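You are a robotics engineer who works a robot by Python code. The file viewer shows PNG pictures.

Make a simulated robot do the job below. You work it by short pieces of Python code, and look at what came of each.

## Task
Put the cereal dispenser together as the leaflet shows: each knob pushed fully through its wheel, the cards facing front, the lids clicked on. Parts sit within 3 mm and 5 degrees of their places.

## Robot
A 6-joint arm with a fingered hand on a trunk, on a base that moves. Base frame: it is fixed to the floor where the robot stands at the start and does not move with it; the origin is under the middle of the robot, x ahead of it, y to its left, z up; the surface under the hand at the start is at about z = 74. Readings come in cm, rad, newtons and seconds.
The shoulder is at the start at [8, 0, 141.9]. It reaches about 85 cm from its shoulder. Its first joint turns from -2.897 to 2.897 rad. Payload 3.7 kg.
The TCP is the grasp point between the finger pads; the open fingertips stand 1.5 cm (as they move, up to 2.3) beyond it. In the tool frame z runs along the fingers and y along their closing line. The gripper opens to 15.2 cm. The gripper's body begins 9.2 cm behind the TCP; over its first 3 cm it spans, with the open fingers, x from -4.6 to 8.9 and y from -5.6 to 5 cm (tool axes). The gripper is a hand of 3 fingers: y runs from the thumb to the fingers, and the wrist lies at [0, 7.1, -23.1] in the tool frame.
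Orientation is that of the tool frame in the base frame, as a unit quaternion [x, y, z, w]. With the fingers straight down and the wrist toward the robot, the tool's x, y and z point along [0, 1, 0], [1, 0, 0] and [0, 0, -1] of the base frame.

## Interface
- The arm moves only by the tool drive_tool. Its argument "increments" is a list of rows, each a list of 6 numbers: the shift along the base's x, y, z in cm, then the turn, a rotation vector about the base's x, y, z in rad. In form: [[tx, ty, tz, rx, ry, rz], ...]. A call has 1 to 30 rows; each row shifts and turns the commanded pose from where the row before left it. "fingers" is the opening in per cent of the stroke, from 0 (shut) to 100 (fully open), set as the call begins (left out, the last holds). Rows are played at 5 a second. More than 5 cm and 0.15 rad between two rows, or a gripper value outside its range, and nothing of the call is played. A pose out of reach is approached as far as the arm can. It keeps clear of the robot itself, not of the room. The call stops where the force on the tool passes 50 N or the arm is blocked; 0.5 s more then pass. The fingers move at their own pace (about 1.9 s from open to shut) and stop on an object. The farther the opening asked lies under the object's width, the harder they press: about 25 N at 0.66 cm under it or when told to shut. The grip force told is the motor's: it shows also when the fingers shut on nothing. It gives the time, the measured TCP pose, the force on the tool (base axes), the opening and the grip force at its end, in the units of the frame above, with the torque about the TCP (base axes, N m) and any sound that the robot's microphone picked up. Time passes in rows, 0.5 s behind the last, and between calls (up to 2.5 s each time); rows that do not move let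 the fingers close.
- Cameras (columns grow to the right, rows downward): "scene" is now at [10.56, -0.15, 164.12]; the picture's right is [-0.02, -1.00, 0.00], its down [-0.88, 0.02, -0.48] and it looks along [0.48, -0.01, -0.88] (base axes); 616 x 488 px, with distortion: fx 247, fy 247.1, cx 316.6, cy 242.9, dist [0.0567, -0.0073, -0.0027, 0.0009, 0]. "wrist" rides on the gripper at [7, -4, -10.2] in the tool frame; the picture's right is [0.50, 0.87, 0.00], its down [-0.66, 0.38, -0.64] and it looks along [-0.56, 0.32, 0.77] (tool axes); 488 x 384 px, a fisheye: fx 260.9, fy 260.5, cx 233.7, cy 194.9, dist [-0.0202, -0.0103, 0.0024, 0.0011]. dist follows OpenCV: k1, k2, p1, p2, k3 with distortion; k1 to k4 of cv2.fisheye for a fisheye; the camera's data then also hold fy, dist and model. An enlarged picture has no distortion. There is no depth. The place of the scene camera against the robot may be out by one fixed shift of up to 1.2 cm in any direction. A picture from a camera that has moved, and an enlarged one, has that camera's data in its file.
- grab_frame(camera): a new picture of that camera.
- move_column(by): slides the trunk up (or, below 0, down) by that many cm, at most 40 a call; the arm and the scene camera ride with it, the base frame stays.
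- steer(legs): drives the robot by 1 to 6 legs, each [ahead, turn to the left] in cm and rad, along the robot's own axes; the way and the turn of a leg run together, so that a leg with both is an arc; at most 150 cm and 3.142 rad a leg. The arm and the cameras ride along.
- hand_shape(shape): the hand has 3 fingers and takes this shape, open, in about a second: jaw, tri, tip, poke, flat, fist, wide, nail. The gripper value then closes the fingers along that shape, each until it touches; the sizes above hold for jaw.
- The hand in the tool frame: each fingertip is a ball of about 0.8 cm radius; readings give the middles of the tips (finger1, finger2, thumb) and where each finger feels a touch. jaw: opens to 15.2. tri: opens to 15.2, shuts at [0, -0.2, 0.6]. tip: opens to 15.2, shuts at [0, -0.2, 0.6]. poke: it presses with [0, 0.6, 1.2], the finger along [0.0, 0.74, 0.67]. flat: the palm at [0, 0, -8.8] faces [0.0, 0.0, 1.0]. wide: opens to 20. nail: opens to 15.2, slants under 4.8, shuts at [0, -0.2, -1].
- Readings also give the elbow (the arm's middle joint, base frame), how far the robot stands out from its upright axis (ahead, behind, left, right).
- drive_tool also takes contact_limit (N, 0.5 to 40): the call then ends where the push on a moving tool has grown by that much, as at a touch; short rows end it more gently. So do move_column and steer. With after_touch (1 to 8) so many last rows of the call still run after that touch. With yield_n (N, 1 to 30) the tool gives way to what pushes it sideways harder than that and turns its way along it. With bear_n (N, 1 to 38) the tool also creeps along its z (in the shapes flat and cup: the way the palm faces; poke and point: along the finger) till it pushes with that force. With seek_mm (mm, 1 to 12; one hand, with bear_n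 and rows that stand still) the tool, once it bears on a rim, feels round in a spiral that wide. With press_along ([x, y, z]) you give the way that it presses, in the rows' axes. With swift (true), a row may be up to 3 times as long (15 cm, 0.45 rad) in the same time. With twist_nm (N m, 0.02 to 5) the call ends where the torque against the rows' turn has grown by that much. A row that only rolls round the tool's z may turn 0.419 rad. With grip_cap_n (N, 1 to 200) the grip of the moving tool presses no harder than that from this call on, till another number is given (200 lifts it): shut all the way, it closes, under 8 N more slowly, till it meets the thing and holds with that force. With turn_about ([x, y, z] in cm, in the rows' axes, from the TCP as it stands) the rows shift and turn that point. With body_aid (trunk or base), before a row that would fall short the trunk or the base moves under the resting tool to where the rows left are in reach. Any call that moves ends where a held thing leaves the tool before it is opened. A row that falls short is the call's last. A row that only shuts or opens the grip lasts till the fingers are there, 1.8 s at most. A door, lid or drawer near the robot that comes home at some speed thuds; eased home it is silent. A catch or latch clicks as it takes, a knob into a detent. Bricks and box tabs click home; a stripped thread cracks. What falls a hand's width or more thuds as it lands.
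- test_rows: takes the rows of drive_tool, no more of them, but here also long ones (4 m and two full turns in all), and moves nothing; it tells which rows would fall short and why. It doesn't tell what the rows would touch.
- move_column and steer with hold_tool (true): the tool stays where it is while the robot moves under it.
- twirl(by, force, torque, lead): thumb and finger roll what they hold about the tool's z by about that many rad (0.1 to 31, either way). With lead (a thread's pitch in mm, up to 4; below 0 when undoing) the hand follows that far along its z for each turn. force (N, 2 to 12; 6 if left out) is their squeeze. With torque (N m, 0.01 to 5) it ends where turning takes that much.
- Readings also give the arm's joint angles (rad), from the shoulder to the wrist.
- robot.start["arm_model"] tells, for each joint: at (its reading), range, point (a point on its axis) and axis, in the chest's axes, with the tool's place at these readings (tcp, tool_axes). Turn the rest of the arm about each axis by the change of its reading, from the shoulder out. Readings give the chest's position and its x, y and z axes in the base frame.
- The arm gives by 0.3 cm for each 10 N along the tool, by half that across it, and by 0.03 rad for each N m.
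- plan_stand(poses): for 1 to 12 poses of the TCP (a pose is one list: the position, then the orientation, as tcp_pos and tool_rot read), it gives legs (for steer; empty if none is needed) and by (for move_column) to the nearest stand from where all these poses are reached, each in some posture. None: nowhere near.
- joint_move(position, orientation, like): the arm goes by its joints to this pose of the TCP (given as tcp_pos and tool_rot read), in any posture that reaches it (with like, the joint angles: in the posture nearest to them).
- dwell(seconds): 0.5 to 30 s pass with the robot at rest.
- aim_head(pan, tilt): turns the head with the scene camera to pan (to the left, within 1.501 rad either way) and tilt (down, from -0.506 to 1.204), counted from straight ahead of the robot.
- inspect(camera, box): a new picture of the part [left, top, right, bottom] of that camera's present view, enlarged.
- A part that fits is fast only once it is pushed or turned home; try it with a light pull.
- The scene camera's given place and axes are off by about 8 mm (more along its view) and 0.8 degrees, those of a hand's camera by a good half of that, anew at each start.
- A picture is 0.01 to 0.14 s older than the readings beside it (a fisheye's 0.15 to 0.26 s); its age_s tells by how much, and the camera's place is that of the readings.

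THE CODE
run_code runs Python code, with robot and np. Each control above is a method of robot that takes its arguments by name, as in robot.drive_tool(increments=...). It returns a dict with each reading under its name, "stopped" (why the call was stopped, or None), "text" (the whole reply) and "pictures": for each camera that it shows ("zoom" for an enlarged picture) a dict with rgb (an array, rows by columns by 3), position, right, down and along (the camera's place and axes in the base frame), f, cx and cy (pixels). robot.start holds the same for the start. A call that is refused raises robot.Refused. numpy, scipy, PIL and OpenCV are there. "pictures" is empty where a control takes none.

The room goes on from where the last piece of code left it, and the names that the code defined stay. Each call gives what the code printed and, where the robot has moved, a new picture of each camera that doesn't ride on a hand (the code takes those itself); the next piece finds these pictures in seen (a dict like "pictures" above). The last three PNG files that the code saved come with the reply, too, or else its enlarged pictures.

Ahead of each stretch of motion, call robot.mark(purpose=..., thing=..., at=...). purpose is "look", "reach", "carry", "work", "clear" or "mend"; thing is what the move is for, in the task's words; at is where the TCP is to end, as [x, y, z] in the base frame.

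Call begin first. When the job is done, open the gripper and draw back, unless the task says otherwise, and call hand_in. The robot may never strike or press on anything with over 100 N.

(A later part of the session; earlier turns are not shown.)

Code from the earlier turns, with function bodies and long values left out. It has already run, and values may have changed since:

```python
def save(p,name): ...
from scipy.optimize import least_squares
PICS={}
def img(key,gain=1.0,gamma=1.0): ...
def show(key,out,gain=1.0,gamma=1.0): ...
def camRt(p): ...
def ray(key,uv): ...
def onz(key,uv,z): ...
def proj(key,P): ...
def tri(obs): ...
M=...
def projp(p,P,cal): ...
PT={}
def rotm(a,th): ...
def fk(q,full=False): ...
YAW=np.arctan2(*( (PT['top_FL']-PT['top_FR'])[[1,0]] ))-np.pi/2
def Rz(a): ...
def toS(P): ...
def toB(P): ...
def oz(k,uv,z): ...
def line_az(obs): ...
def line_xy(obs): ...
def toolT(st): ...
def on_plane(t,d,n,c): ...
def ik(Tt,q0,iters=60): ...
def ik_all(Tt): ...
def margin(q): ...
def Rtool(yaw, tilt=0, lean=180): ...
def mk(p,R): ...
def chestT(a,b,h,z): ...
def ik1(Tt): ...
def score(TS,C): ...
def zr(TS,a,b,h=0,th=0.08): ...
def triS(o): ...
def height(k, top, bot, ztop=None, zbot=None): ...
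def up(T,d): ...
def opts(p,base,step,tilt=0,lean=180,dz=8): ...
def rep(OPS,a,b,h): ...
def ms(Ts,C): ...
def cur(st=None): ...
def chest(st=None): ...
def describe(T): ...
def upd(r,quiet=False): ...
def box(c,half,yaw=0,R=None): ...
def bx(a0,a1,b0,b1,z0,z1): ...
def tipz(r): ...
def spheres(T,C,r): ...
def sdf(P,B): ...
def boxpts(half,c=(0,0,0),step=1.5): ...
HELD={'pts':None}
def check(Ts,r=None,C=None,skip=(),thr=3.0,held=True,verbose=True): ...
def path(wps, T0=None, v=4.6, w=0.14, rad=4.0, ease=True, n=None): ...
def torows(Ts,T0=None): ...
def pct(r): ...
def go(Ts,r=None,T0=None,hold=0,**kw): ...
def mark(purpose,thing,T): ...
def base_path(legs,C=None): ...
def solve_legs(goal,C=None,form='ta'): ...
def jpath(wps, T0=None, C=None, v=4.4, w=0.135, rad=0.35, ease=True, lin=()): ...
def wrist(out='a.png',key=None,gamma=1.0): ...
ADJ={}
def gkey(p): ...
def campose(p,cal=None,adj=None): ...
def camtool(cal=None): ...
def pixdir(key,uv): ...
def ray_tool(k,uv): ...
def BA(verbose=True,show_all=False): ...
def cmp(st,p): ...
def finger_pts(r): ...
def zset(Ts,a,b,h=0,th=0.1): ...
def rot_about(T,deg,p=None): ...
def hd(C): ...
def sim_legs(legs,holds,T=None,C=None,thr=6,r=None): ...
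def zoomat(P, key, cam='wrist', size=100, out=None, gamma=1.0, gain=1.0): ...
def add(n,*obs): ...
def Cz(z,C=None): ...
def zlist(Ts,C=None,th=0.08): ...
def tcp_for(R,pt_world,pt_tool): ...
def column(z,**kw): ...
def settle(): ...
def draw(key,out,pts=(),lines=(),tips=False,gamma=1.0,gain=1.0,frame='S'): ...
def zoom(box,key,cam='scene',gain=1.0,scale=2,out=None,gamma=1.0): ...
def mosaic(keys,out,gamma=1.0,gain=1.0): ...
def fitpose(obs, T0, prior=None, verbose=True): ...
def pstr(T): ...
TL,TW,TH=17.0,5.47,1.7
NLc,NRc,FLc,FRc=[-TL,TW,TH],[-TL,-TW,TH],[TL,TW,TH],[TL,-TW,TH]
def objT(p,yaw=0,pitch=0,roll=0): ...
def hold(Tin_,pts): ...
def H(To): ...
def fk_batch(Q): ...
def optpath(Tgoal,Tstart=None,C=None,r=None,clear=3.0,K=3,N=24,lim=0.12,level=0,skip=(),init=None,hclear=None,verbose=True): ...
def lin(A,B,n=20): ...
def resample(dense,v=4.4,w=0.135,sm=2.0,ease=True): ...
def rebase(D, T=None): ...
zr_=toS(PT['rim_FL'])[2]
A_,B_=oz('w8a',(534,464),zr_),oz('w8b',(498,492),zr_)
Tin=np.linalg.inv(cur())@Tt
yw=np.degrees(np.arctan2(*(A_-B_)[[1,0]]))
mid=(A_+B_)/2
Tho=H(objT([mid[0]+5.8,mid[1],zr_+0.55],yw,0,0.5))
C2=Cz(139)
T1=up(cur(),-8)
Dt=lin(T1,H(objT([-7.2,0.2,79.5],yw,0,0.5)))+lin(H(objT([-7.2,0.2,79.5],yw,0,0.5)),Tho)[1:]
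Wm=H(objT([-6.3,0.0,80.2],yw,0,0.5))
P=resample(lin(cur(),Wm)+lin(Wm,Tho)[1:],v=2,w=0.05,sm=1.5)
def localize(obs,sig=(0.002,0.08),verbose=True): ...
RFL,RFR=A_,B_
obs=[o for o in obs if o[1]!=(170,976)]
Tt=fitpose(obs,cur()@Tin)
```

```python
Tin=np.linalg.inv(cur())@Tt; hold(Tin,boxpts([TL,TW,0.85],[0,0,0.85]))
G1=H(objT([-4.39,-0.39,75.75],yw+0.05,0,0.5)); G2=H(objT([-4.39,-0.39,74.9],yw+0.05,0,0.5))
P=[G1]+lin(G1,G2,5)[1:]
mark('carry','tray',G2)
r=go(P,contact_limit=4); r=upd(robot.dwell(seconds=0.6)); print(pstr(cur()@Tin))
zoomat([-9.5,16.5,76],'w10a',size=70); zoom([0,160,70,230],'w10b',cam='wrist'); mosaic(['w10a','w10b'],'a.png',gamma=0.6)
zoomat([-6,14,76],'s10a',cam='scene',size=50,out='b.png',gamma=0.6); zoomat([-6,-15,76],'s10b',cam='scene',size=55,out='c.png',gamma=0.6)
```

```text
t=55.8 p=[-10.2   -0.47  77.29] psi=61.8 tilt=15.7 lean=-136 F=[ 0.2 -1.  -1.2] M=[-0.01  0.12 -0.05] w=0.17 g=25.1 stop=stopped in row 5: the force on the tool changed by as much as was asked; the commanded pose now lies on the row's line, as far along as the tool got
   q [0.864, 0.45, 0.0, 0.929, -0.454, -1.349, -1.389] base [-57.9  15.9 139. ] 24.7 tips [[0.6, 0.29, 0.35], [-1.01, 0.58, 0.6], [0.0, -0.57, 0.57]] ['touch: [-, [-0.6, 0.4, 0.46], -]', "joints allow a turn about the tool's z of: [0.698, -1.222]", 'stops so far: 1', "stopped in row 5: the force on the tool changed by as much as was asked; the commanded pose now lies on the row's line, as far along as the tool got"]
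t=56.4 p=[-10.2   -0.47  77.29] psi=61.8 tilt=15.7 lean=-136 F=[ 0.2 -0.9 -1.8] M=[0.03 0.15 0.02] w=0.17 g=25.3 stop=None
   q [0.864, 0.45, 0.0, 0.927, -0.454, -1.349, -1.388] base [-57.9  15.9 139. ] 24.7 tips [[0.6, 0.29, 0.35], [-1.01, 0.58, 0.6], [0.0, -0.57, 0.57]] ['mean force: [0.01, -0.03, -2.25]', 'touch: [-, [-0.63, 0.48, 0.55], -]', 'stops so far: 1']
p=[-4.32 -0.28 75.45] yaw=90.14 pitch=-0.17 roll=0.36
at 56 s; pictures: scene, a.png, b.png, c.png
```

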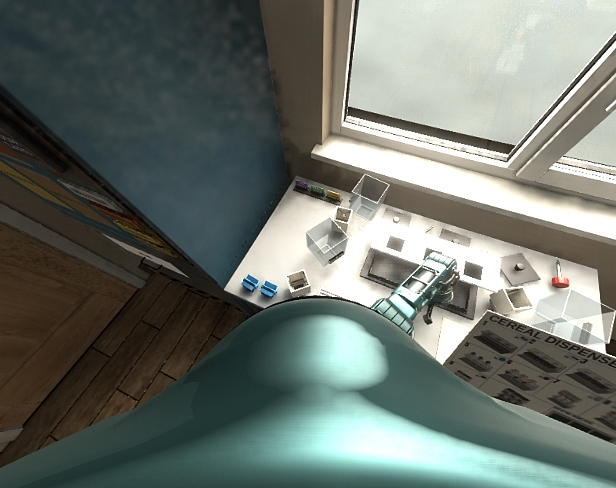

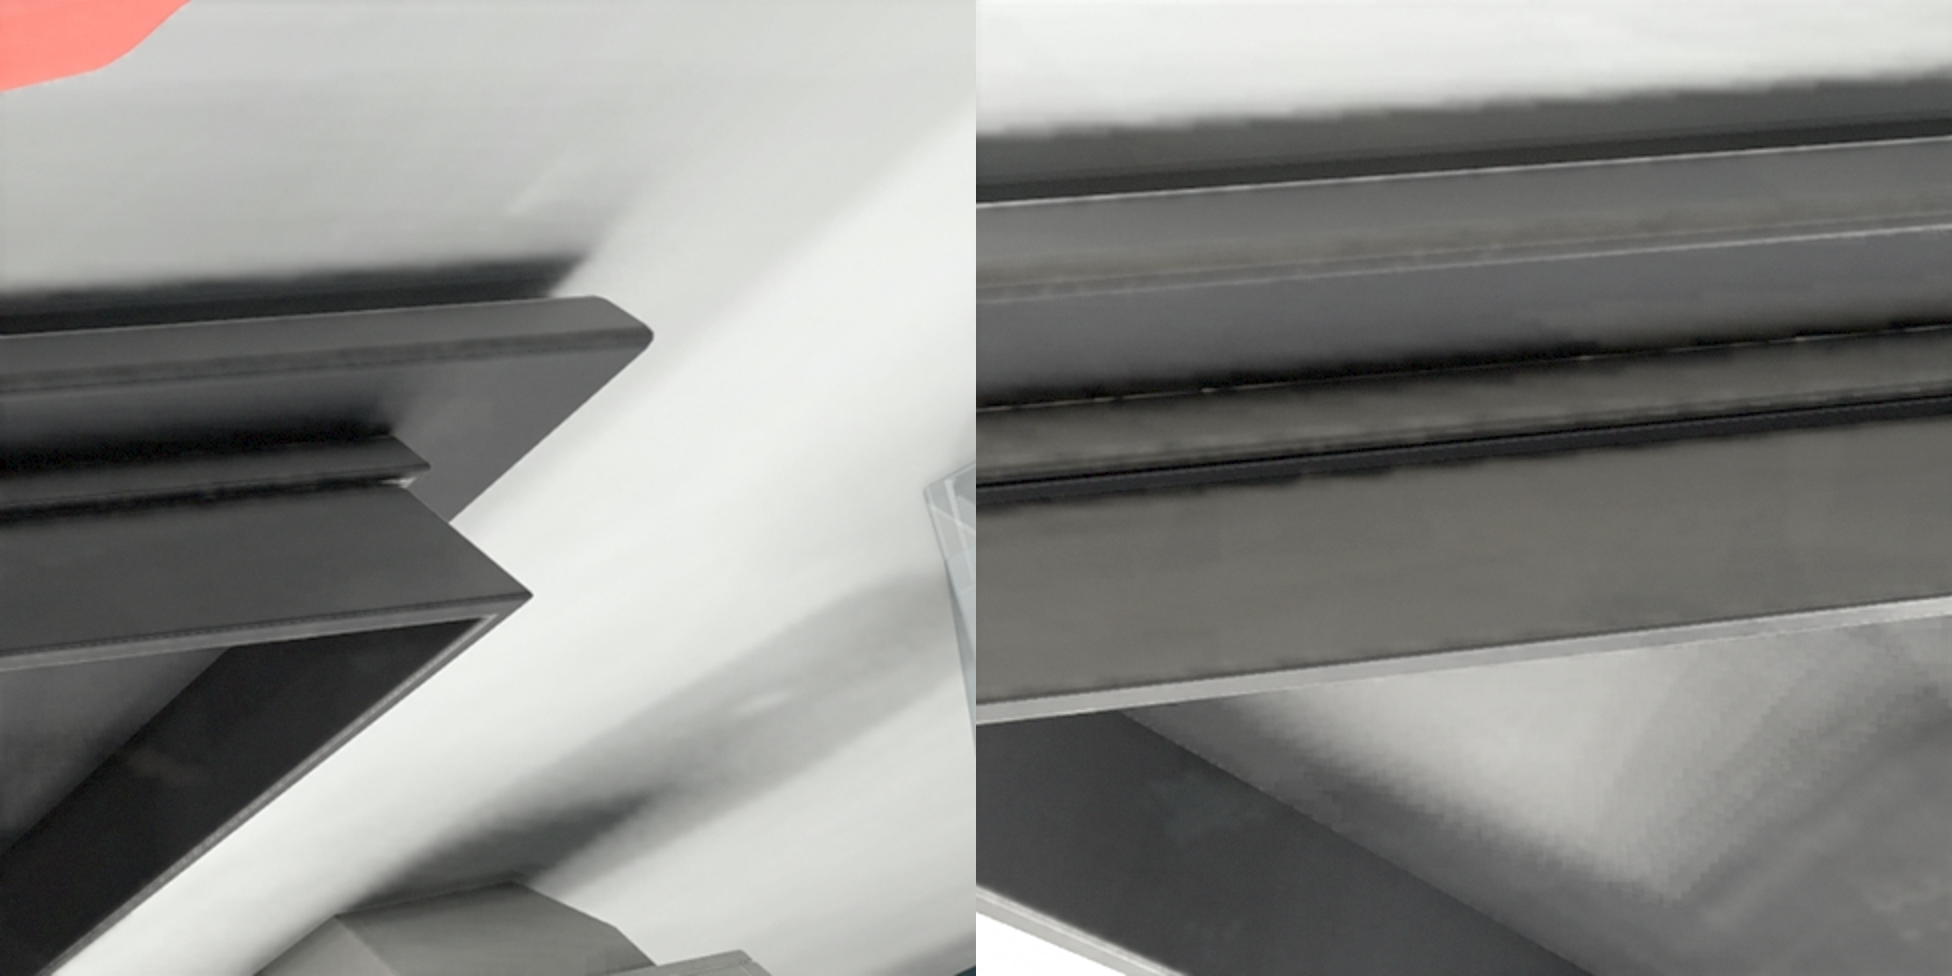

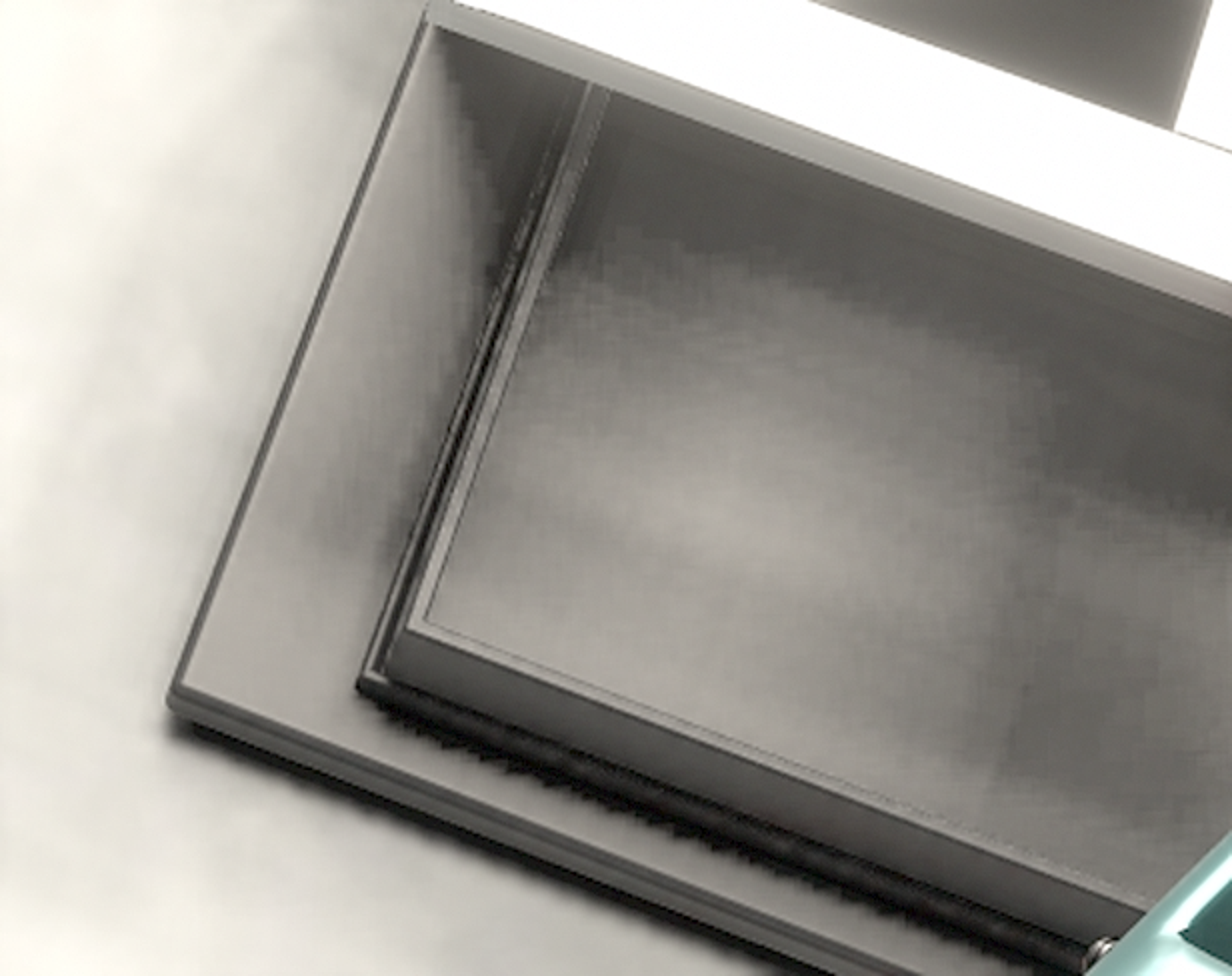

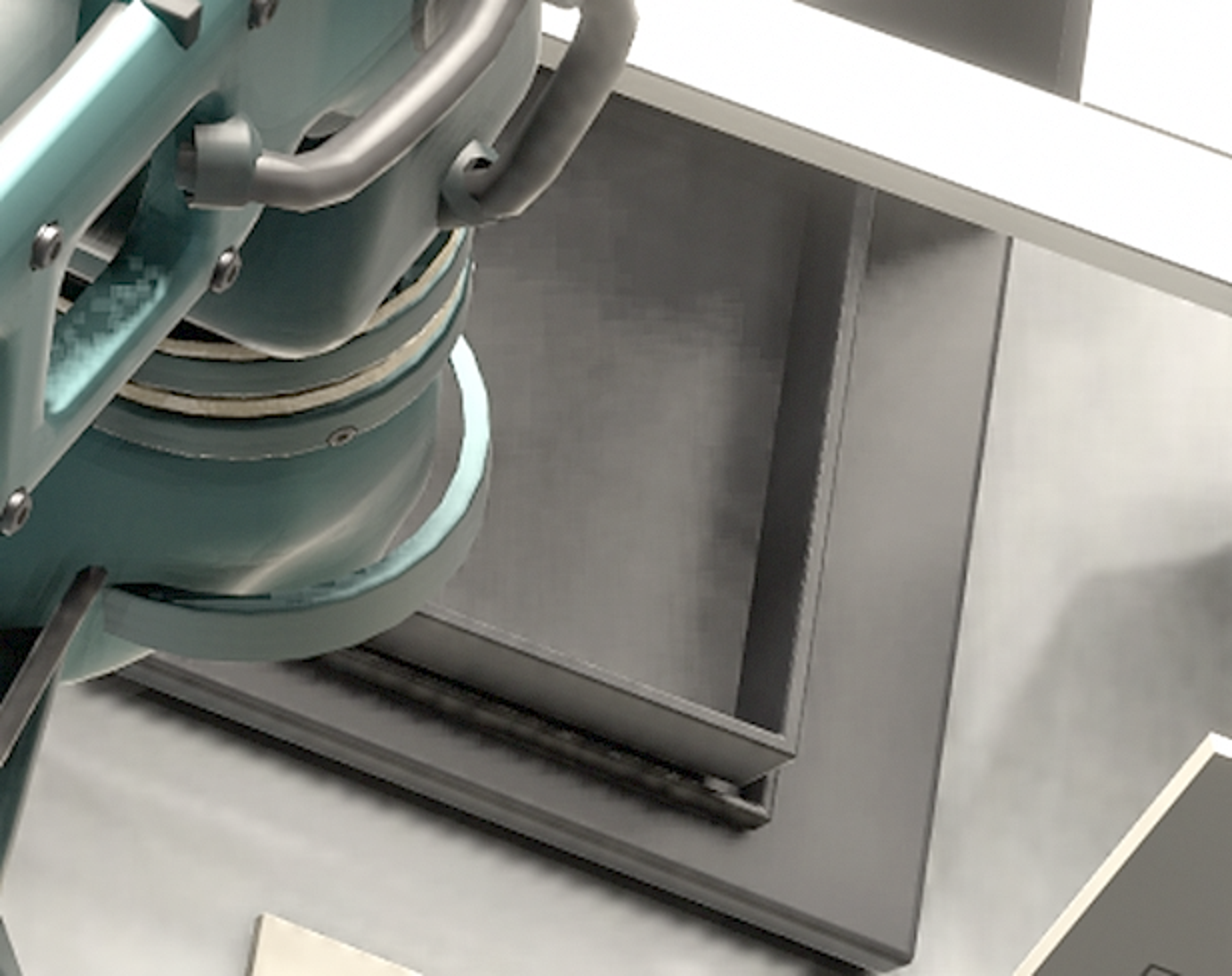

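```python
localize([('w10a',(431,467),RFL),('w10a',(0,500),(RFL,RFR)),('w10a',(654,336),toS(PT['base_FL'])),('w10b',(0,466),(RFL,RFR)),('w10b',(976,378),(RFL,RFR))])
localize([('s10a',(360,676),RFL),('s10b',(770,818),RFR),('s10a',(172,692),toS(PT['base_FL'])),('s10b',(912,955),toS(PT['base_FR']))])
obs=[('w10a',(533,595),FLc),('w10a',(0,652),(FLc,NLc)),('w10a',(55,976),(FLc,FRc)),('w10b',(0,703),(FLc,NLc)),('w10b',(976,598),(FLc,NLc)),('s10a',(407,627),FLc),('s10b',(795,755),NLc),('s10a',(588,86),(FLc,FRc)),('s10b',(874,192),(NLc,NRc))]
Tt=fitpose(obs,cur()@Tin)
print(oz('s10a',(407,627),77.2),oz('s10b',(795,755),77.2),oz('s10a',(360,676),75.49),oz('s10b',(770,818),75.49))
print(oz('s10a',(588,86),77.2),oz('s10a',(548,120),75.49),oz('s10a',(370,668),75.49))
```

```text
loc wrist [ 1.237  0.57  -0.137] [-0.087  0.052 -0.022] [3.9, 3.1, 1.7, 0.1, 1.4]
loc scene [ 0.847 -0.121 -0.893] [ 0.041 -0.034 -0.09 ] [2.7, 1.2, 5.0, 2.1]
fit p=[-4.36 -0.27 75.48] yaw=90.32 pitch=-0.32 roll=0.26 res [0.6, 2.7, 1.1, 0.2, 3.9, 5.9, 6.9, 0.3, 2.2] sd deg [0.07 0.21 0.08] cm [0.02 0.02 0.02]
[-9.85 16.6  77.2 ] [ -9.869 -17.203  77.2  ] [-10.125  16.946  75.49 ] [-10.241 -17.73   75.49 ]
[ 0.008 16.737 77.2  ] [ 0.141 17.081 75.49 ] [-9.94  16.846 75.49 ]
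at 56 s; pictures: none, as the robot has not moved
```

```python
Tin=np.linalg.inv(cur())@Tt; hold(Tin,boxpts([TL,TW,0.85],[0,0,0.85]))
G1=H(objT([-4.40,-0.39,75.5],89.87,-0.2,0.3)); G2=H(objT([-4.40,-0.39,74.95],89.87,-0.2,0.3))
P=[G1,G1]+lin(G1,G2,4)[1:]
r=go(P,contact_limit=4); r=upd(robot.dwell(seconds=0.6)); print(pstr(cur()@Tin))
zoomat([-6,14,76],'s11a',cam='scene',size=50,out='b.png',gamma=0.6); zoomat([-6,-15,76],'s11b',cam='scene',size=55,out='c.png',gamma=0.6)
```

```text
t=57.8 p=[-10.48  -0.72  77.39] psi=61.5 tilt=15.2 lean=-137 F=[ 0.5  0.1 -2.6] M=[-0.01  0.12 -0.02] w=0.17 g=25.1 stop=stopped in row 5: the force on the tool changed by as much as was asked; the commanded pose now lies on the row's line, as far along as the tool got
   q [0.86, 0.447, 0.0, 0.93, -0.463, -1.354, -1.377] base [-57.9  15.9 139. ] 24.7 tips [[0.6, 0.29, 0.35], [-1.01, 0.58, 0.6], [0.0, -0.57, 0.57]] ['touch: [-, [-0.63, 0.46, 0.54], -]', "joints allow a turn about the tool's z of: [0.698, -1.222]", 'stops so far: 1', "stopped in row 5: the force on the tool changed by as much as was asked; the commanded pose now lies on the row's line, as far along as the tool got"]
t=58.4 p=[-10.47  -0.71  77.39] psi=61.5 tilt=15.2 lean=-137 F=[ 0.8  0.5 -1.4] M=[-0.03  0.11  0.04] w=0.17 g=24.7 stop=None
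   q [0.86, 0.447, 0.0, 0.93, -0.463, -1.354, -1.377] base [-57.9  15.9 139. ] 24.7 tips [[0.6, 0.29, 0.35], [-1.01, 0.58, 0.6], [0.0, -0.57, 0.57]] ['mean force: [-0.12, 0.08, -1.86]', 'touch: [-, [-0.58, 0.39, 0.5], -]', 'stops so far: 1']
p=[-4.64 -0.57 75.56] yaw=89.92 pitch=0.20 roll=0.47
at 58 s; pictures: scene, b.png, c.png
```

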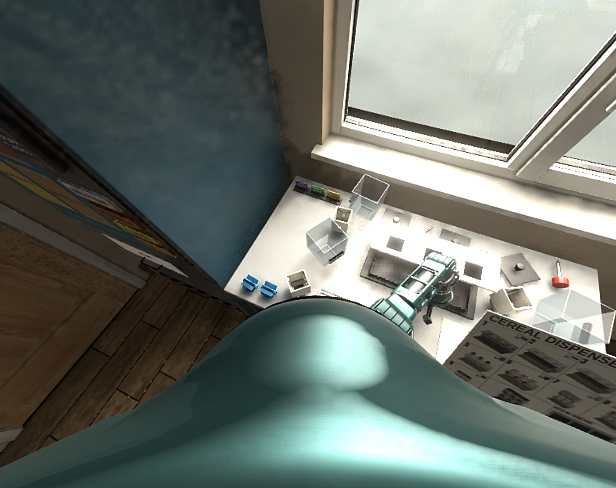

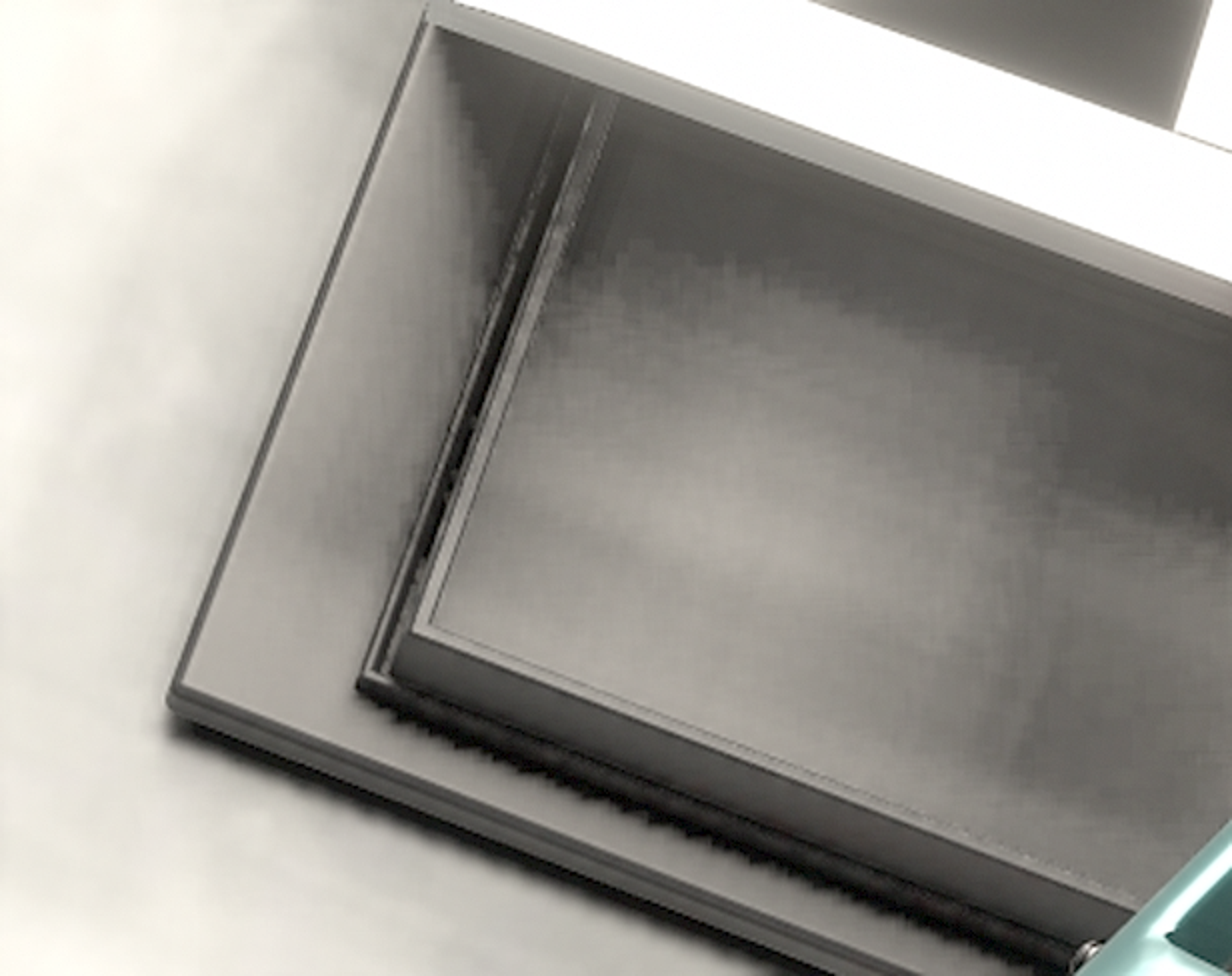

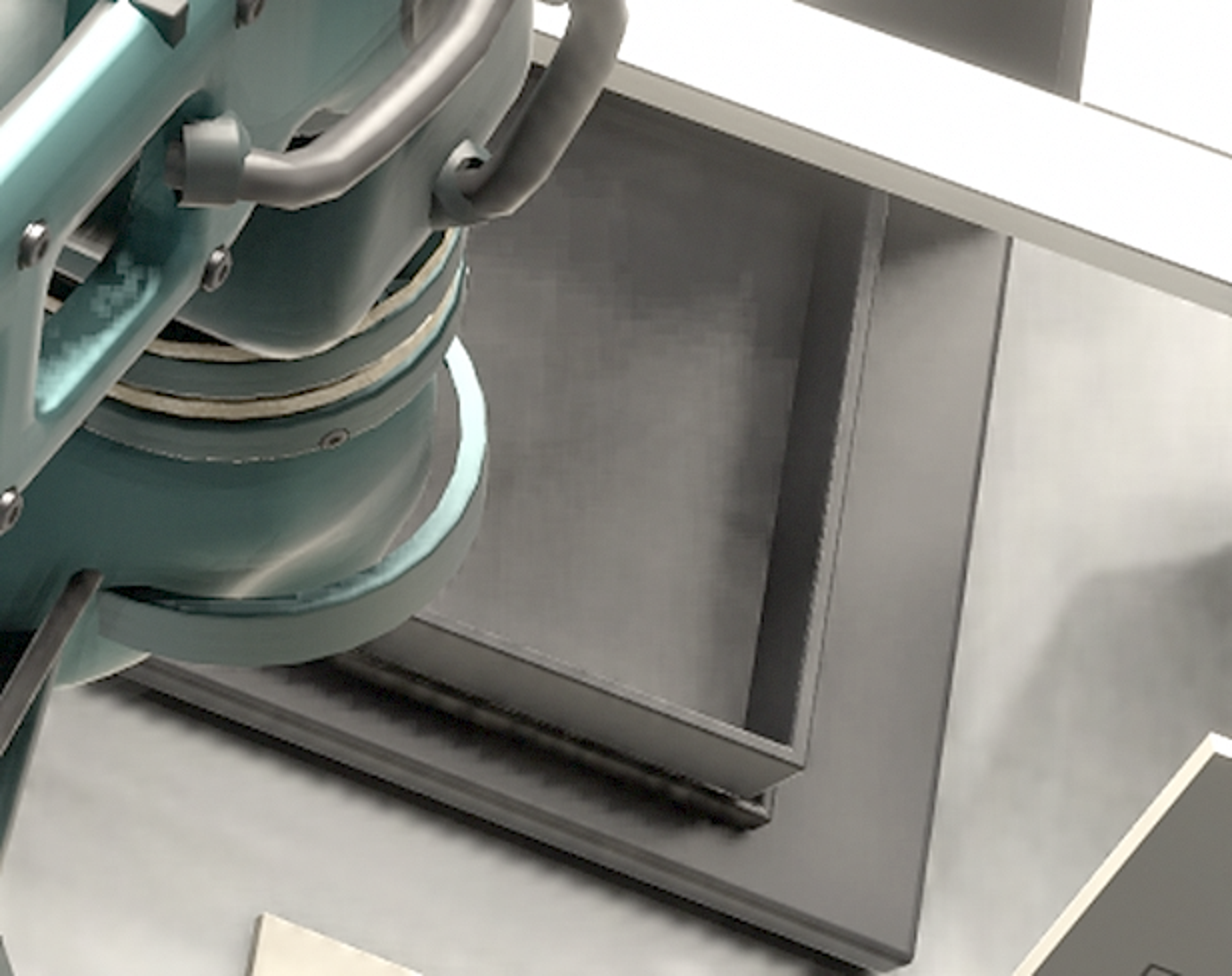

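```python
zoomat([-9.5,16.5,76],'w11a',size=70); zoom([0,160,70,230],'w11b',cam='wrist'); mosaic(['w11a','w11b'],'a.png',gamma=0.6)
zoom([180,110,300,230],'w11c',cam='wrist',out='b.png',gamma=0.6)
localize([('s11a',(360,676),RFL),('s11b',(770,818),RFR),('s11a',(172,692),toS(PT['base_FL'])),('s11b',(912,955),toS(PT['base_FR']))])
print(oz('s11a',(412,632),77.2),oz('s11b',(805,767),77.2),oz('s11a',(598,90),77.2))
```

```text
loc scene [ 0.847 -0.121 -0.893] [ 0.041 -0.034 -0.09 ] [2.7, 1.2, 5.0, 2.1]
[-9.898 16.507 77.2  ] [ -9.997 -17.366  77.2  ] [ 0.002 16.572 77.2  ]
at 58 s; pictures: a.png, b.png
```

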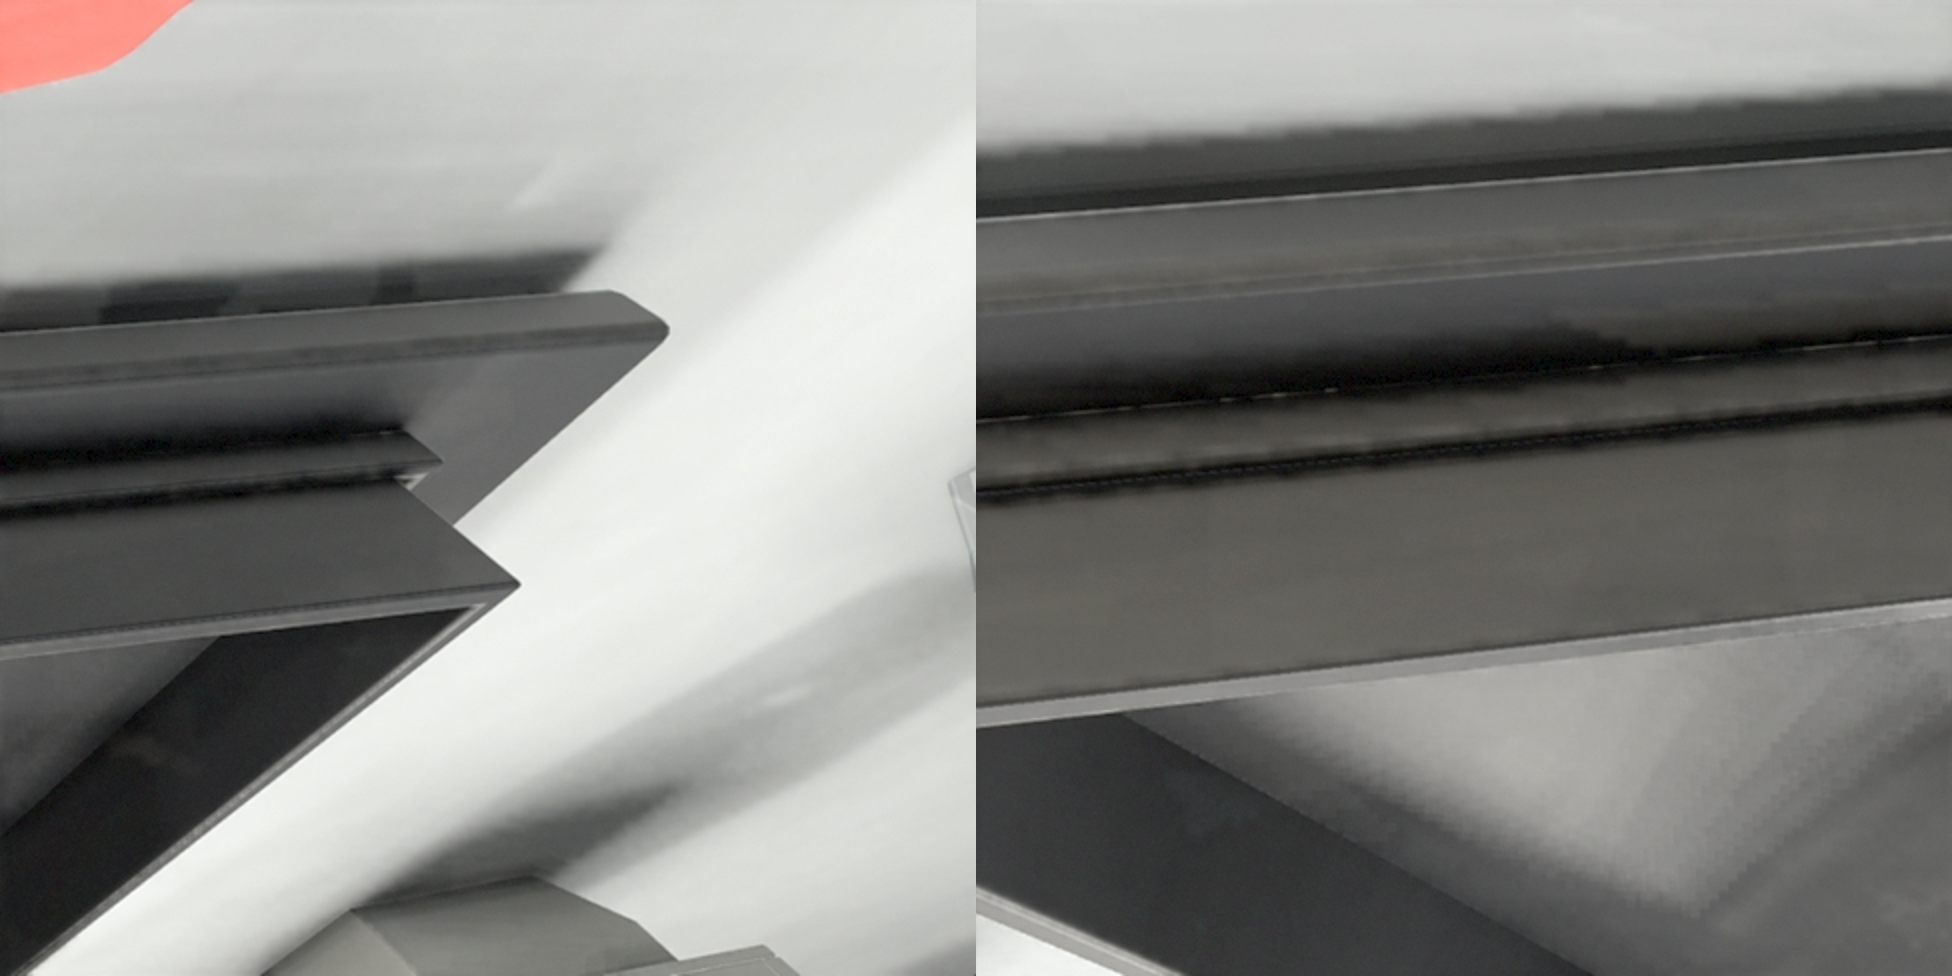

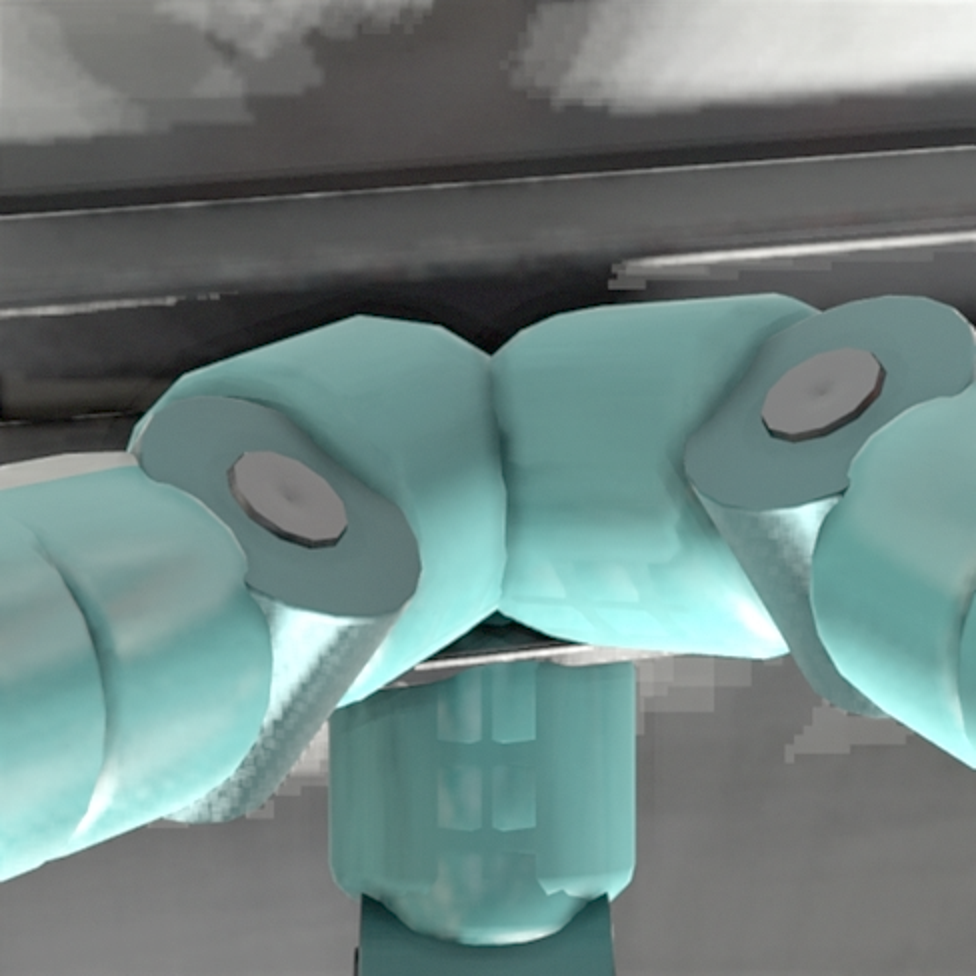

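```python
def about(T,axis,deg,p):
    R=rotm(np.array(axis,float),np.radians(deg)); p=np.array(p,float); return mk(R@(T[:3,3]-p)+p,R@T[:3,:3])
def shift(T,d): return mk(T[:3,3]+np.array(d,float),T[:3,:3])
T_=cur(); G1=shift(about(T_,[0,1,0],2.6,[-9.9,0,75.5]),[0.05,0.02,0.0])
P=lin(T_,G1,4)[1:]; check(P,thr=1.5,held=False)
r=go(P,hold=3)
zoomat([-6,14,76],'s12a',cam='scene',size=50,out='b.png',gamma=0.6); zoomat([-6,-15,76],'s12b',cam='scene',size=55,out='c.png',gamma=0.6)
zoom([30,240,110,320],'w12d',cam='wrist'); zoom([370,140,470,240],'w12e',cam='wrist'); mosaic(['w12d','w12e'],'a.png',gamma=0.5)
```

```text
n=4 min margin 0.29 at 3 q=[ 0.851  0.493  0.     0.856 -0.481 -1.372 -1.371] maxjump 0.02 end q=[ 0.851  0.493  0.     0.856 -0.481 -1.372 -1.371] clear: {'base': (0.7, 'fing2', 0), 'k1': (0.88, 'fing0', 0)}
t=59.8 p=[-10.21  -0.51  77.33] psi=61.1 tilt=13.6 lean=-131 F=[ 0.8 -0.1 -2.9] M=[ 0.01  0.09 -0.01] w=0.17 g=24.6 stop=None
   q [0.848, 0.494, 0.0, 0.853, -0.478, -1.372, -1.363] base [-57.9  15.9 139. ] 24.7 tips [[0.6, 0.29, 0.35], [-1.01, 0.58, 0.6], [0.0, -0.57, 0.57]] ['mean force: [-0.07, 0.35, -2.03]', 'touch: [-, [-0.47, 0.29, 0.51], -]', "joints allow a turn about the tool's z of: [0.524, -1.396]", 'stops so far: 1']
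at 60 s; pictures: scene, b.png, c.png, a.png
```

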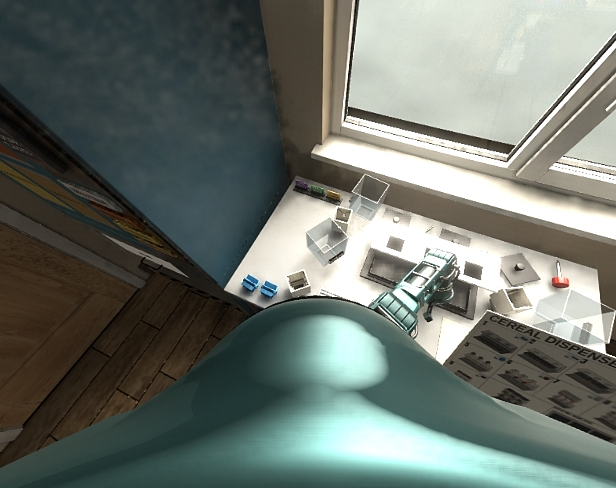

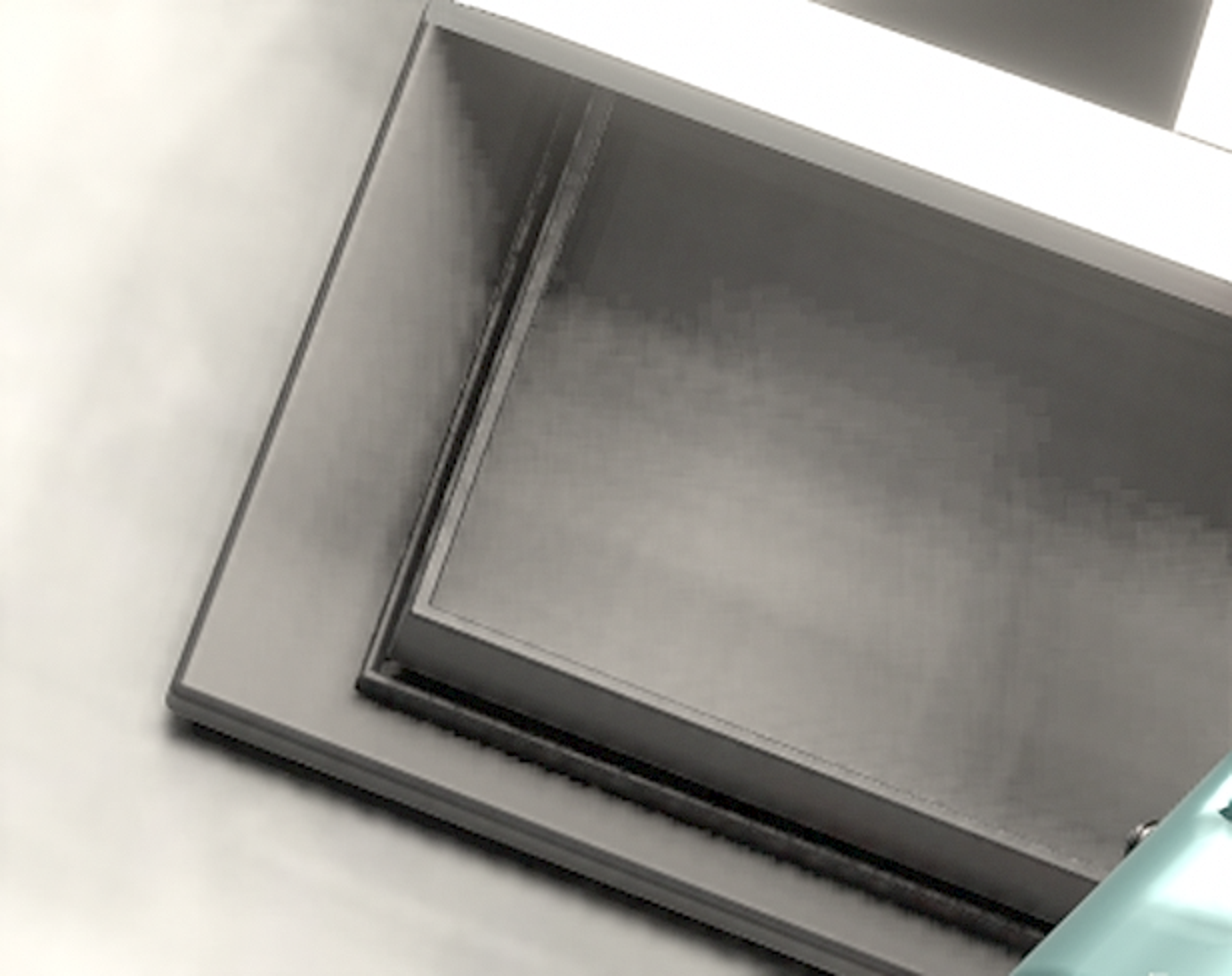

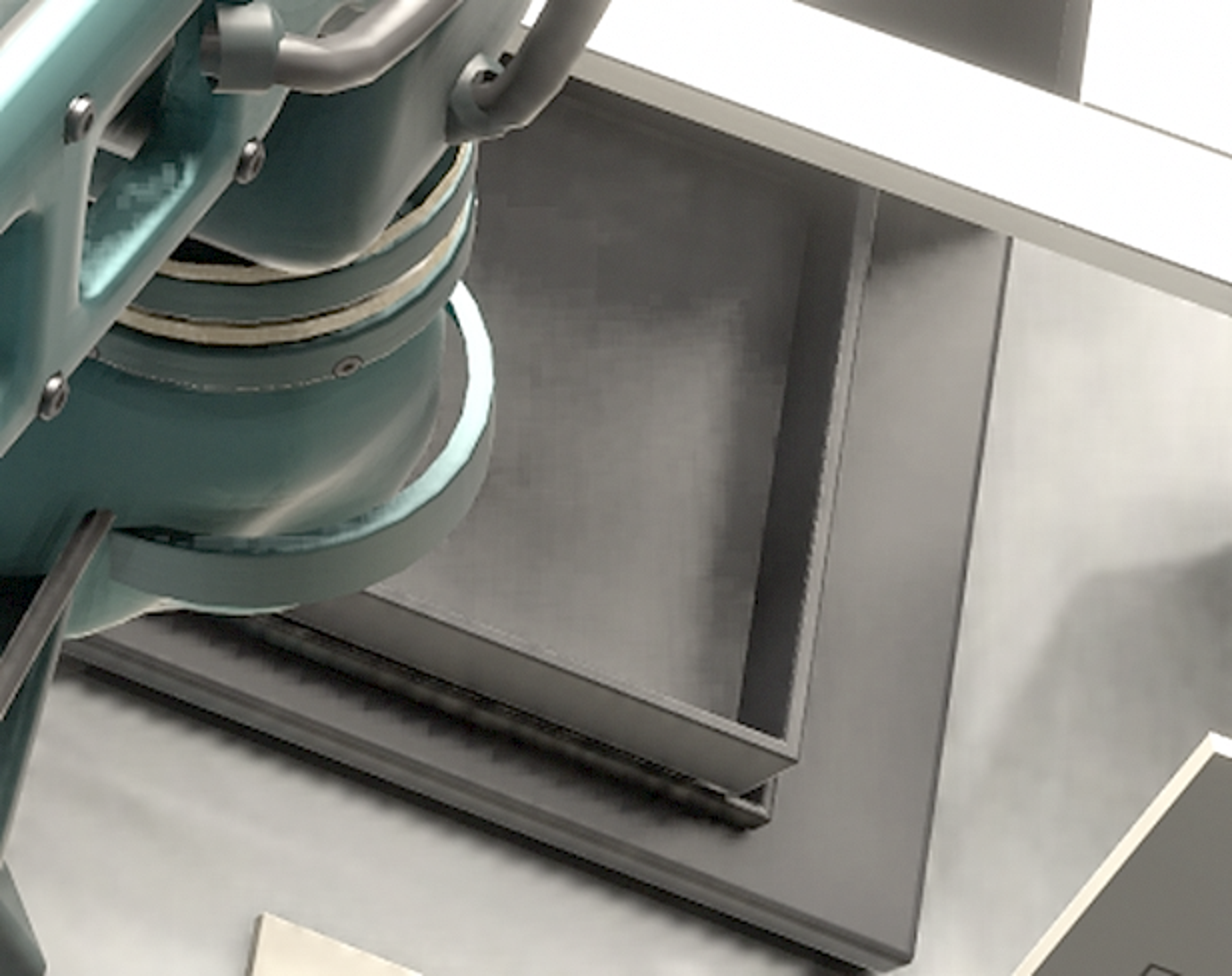

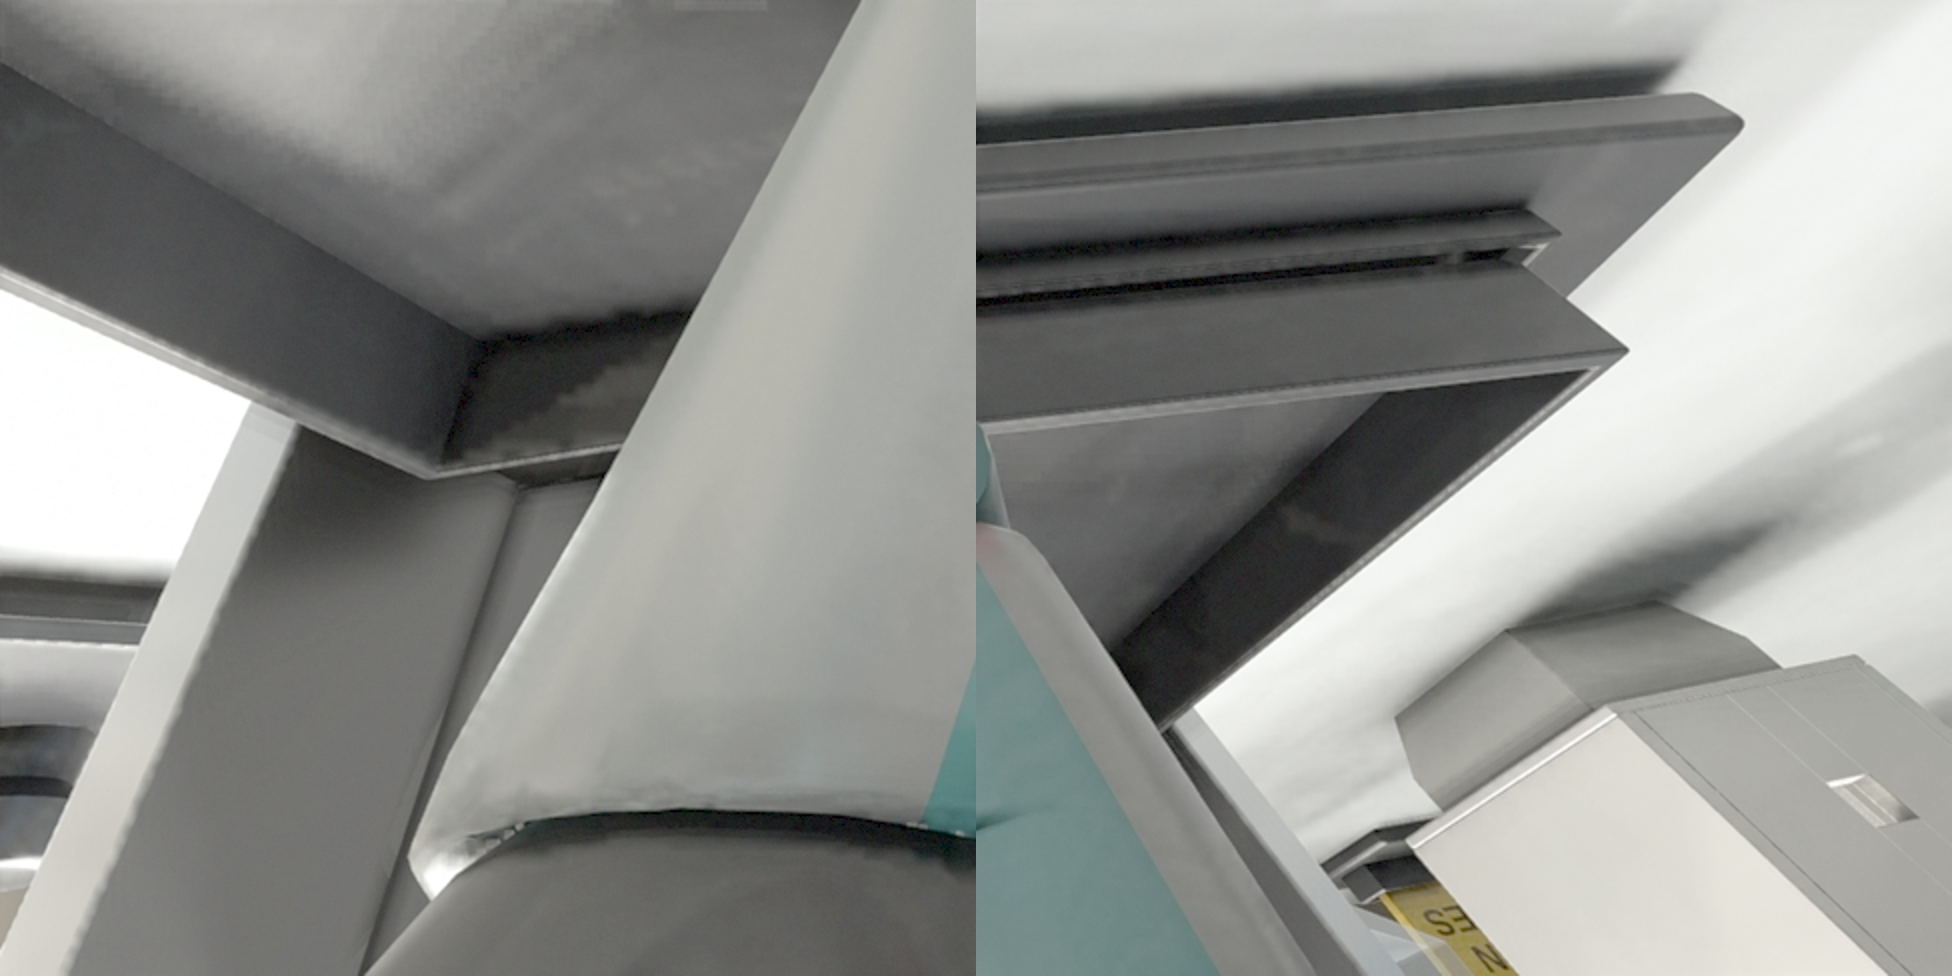

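```python
TL=16.95; NLc,NRc,FLc,FRc=[-TL,TW,TH],[-TL,-TW,TH],[TL,TW,TH],[TL,-TW,TH]
localize([('w12e',(586,233),RFL),('w12e',(0,286),(RFL,RFR)),('w12e',(768,124),toS(PT['base_FL']))])
localize([('s12a',(360,676),RFL),('s12b',(770,818),RFR),('s12a',(172,692),toS(PT['base_FL'])),('s12b',(912,955),toS(PT['base_FR']))])
obs=[('w12d',(428,480),NRc),('w12e',(653,350),FLc),('w12e',(190,731),(FLc,FRc)),('w12e',(5,418),(FLc,NLc)),('w12d',(620,452),(NRc,FRc)),('w12d',(0,285),(NRc,NLc)),
('s12a',(412,612),FLc),('s12b',(797,761),NLc),('s12a',(593,88),(FLc,FRc)),('s12b',(877,192),(NLc,NRc))]
Tt=fitpose(obs,cur()@Tin)
print((Tt@np.array([[x,y,0,1] for x in(TL,-TL) for y in (TW,-TW)]).T).T)
```

```text
loc wrist [-0.571  0.834  1.086] [-0.082  0.011 -0.053] [1.8, 0.2, 0.5]
loc scene [ 0.876 -0.198 -0.876] [ 0.042 -0.034 -0.091] [2.7, 1.3, 5.0, 2.1]
fit p=[-4.34 -0.33 75.37] yaw=89.63 pitch=-0.10 roll=1.47 res [2.5, 0.6, 1.4, 1.2, 2.0, 0.2, 4.5, 4.0, 3.5, 1.6] sd deg [0.05 0.15 0.06] cm [0.02 0.01 0.01]
[[ -9.702  16.659  75.543   1.   ]
 [  1.234  16.588  75.261   1.   ]
 [ -9.924 -17.24   75.481   1.   ]
 [  1.013 -17.311  75.199   1.   ]]
at 60 s; pictures: none, as the robot has not moved
```

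```python
zt=toS(PT['tab_a'])[2]
print('tab2 left edge',toS(PT['tab_a']),toS(PT['tab_b']),'right',oz('s0j',(448,297),zt),oz('s0j',(388,487),zt))
print('tab1',oz('s1b',(630,366),zt),oz('s1b',(588,470),zt),oz('s1b',(641,369),zt),oz('s1b',(599,473),zt),'|',oz('w0n',(372,478),zt),oz('w0n',(566,626),zt))
HELD['pts']=None
Tup=shift(cur(),[-2.5,0,5])
mark('clear','tray',Tup)
r=upd(robot.drive_tool(increments=[[0]*6]*3,fingers=pct(2.0)))
P=path([shift(cur(),[0,0,2.2]),Tup],v=2.5,rad=1.0); check(P,r=2.0,thr=1.5)
r=go(P,hold=2)
zoomat([-6,14,76],'s13a',cam='scene',size=50,out='b.png',gamma=0.6); zoomat([-6,-15,76],'s13b',cam='scene',size=55,out='c.png',gamma=0.6)
zoomat([-9.5,16.5,76],'w13a',size=70); zoomat([-9.5,-17,76],'w13b',size=70); mosaic(['w13a','w13b'],'a.png',gamma=0.6)
```

```text
tab2 left edge [-24.354   8.26   76.58 ] [-27.405   8.203  76.567] right [-24.325   7.994  76.58 ] [-27.415   7.928  76.58 ]
tab1 [-24.507  20.666  76.58 ] [-27.622  20.649  76.58 ] [-24.508  20.34   76.58 ] [-27.621  20.327  76.58 ] | [-27.562  20.681  76.58 ] [-24.478  20.748  76.58 ]
t=61.2 p=[-10.21  -0.51  77.32] psi=61.1 tilt=13.6 lean=-131 F=[-0.8 -0.1  0.6] M=[-0.02  0.    0.03] w=2.47 g=0.1 stop=None
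   q [0.848, 0.496, 0.0, 0.85, -0.478, -1.37, -1.361] base [-58.   15.9 139. ] 24.7 tips [[1.72, 1.01, 0.65], [-1.8, 1.02, 0.57], [-0.09, -2.08, 0.64]] ['mean force: [0.03, 0.02, -0.64]', "joints allow a turn about the tool's z of: [0.524, -1.396]", 'stops so far: 1']
n=4 min margin 0.37 at 0 q=[ 0.847  0.473  0.     0.942 -0.473 -1.43  -1.393] maxjump 0.17 end q=[ 0.871  0.362  0.     1.265 -0.468 -1.609 -1.511] clear: {'top': (0.55, 'fing1', 1), 'k1': (1.46, 'fing2', 1)}
t=62.5 p=[-12.83  -0.5   82.26] psi=61.1 tilt=13.6 lean=-131 F=[-0.3 -0.4  0. ] M=[-0.    0.01  0.01] w=2.47 g=0.1 stop=None
   q [0.874, 0.365, 0.0, 1.262, -0.468, -1.607, -1.513] base [-58.   15.9 139. ] 24.7 tips [[1.72, 1.01, 0.65], [-1.8, 1.02, 0.57], [-0.09, -2.08, 0.64]] ['mean force: [-0.26, -0.2, -0.1]', "joints allow a turn about the tool's z of: [4.712, -1.396]", 'stops so far: 1']
at 63 s; pictures: scene, b.png, c.png, a.png
```

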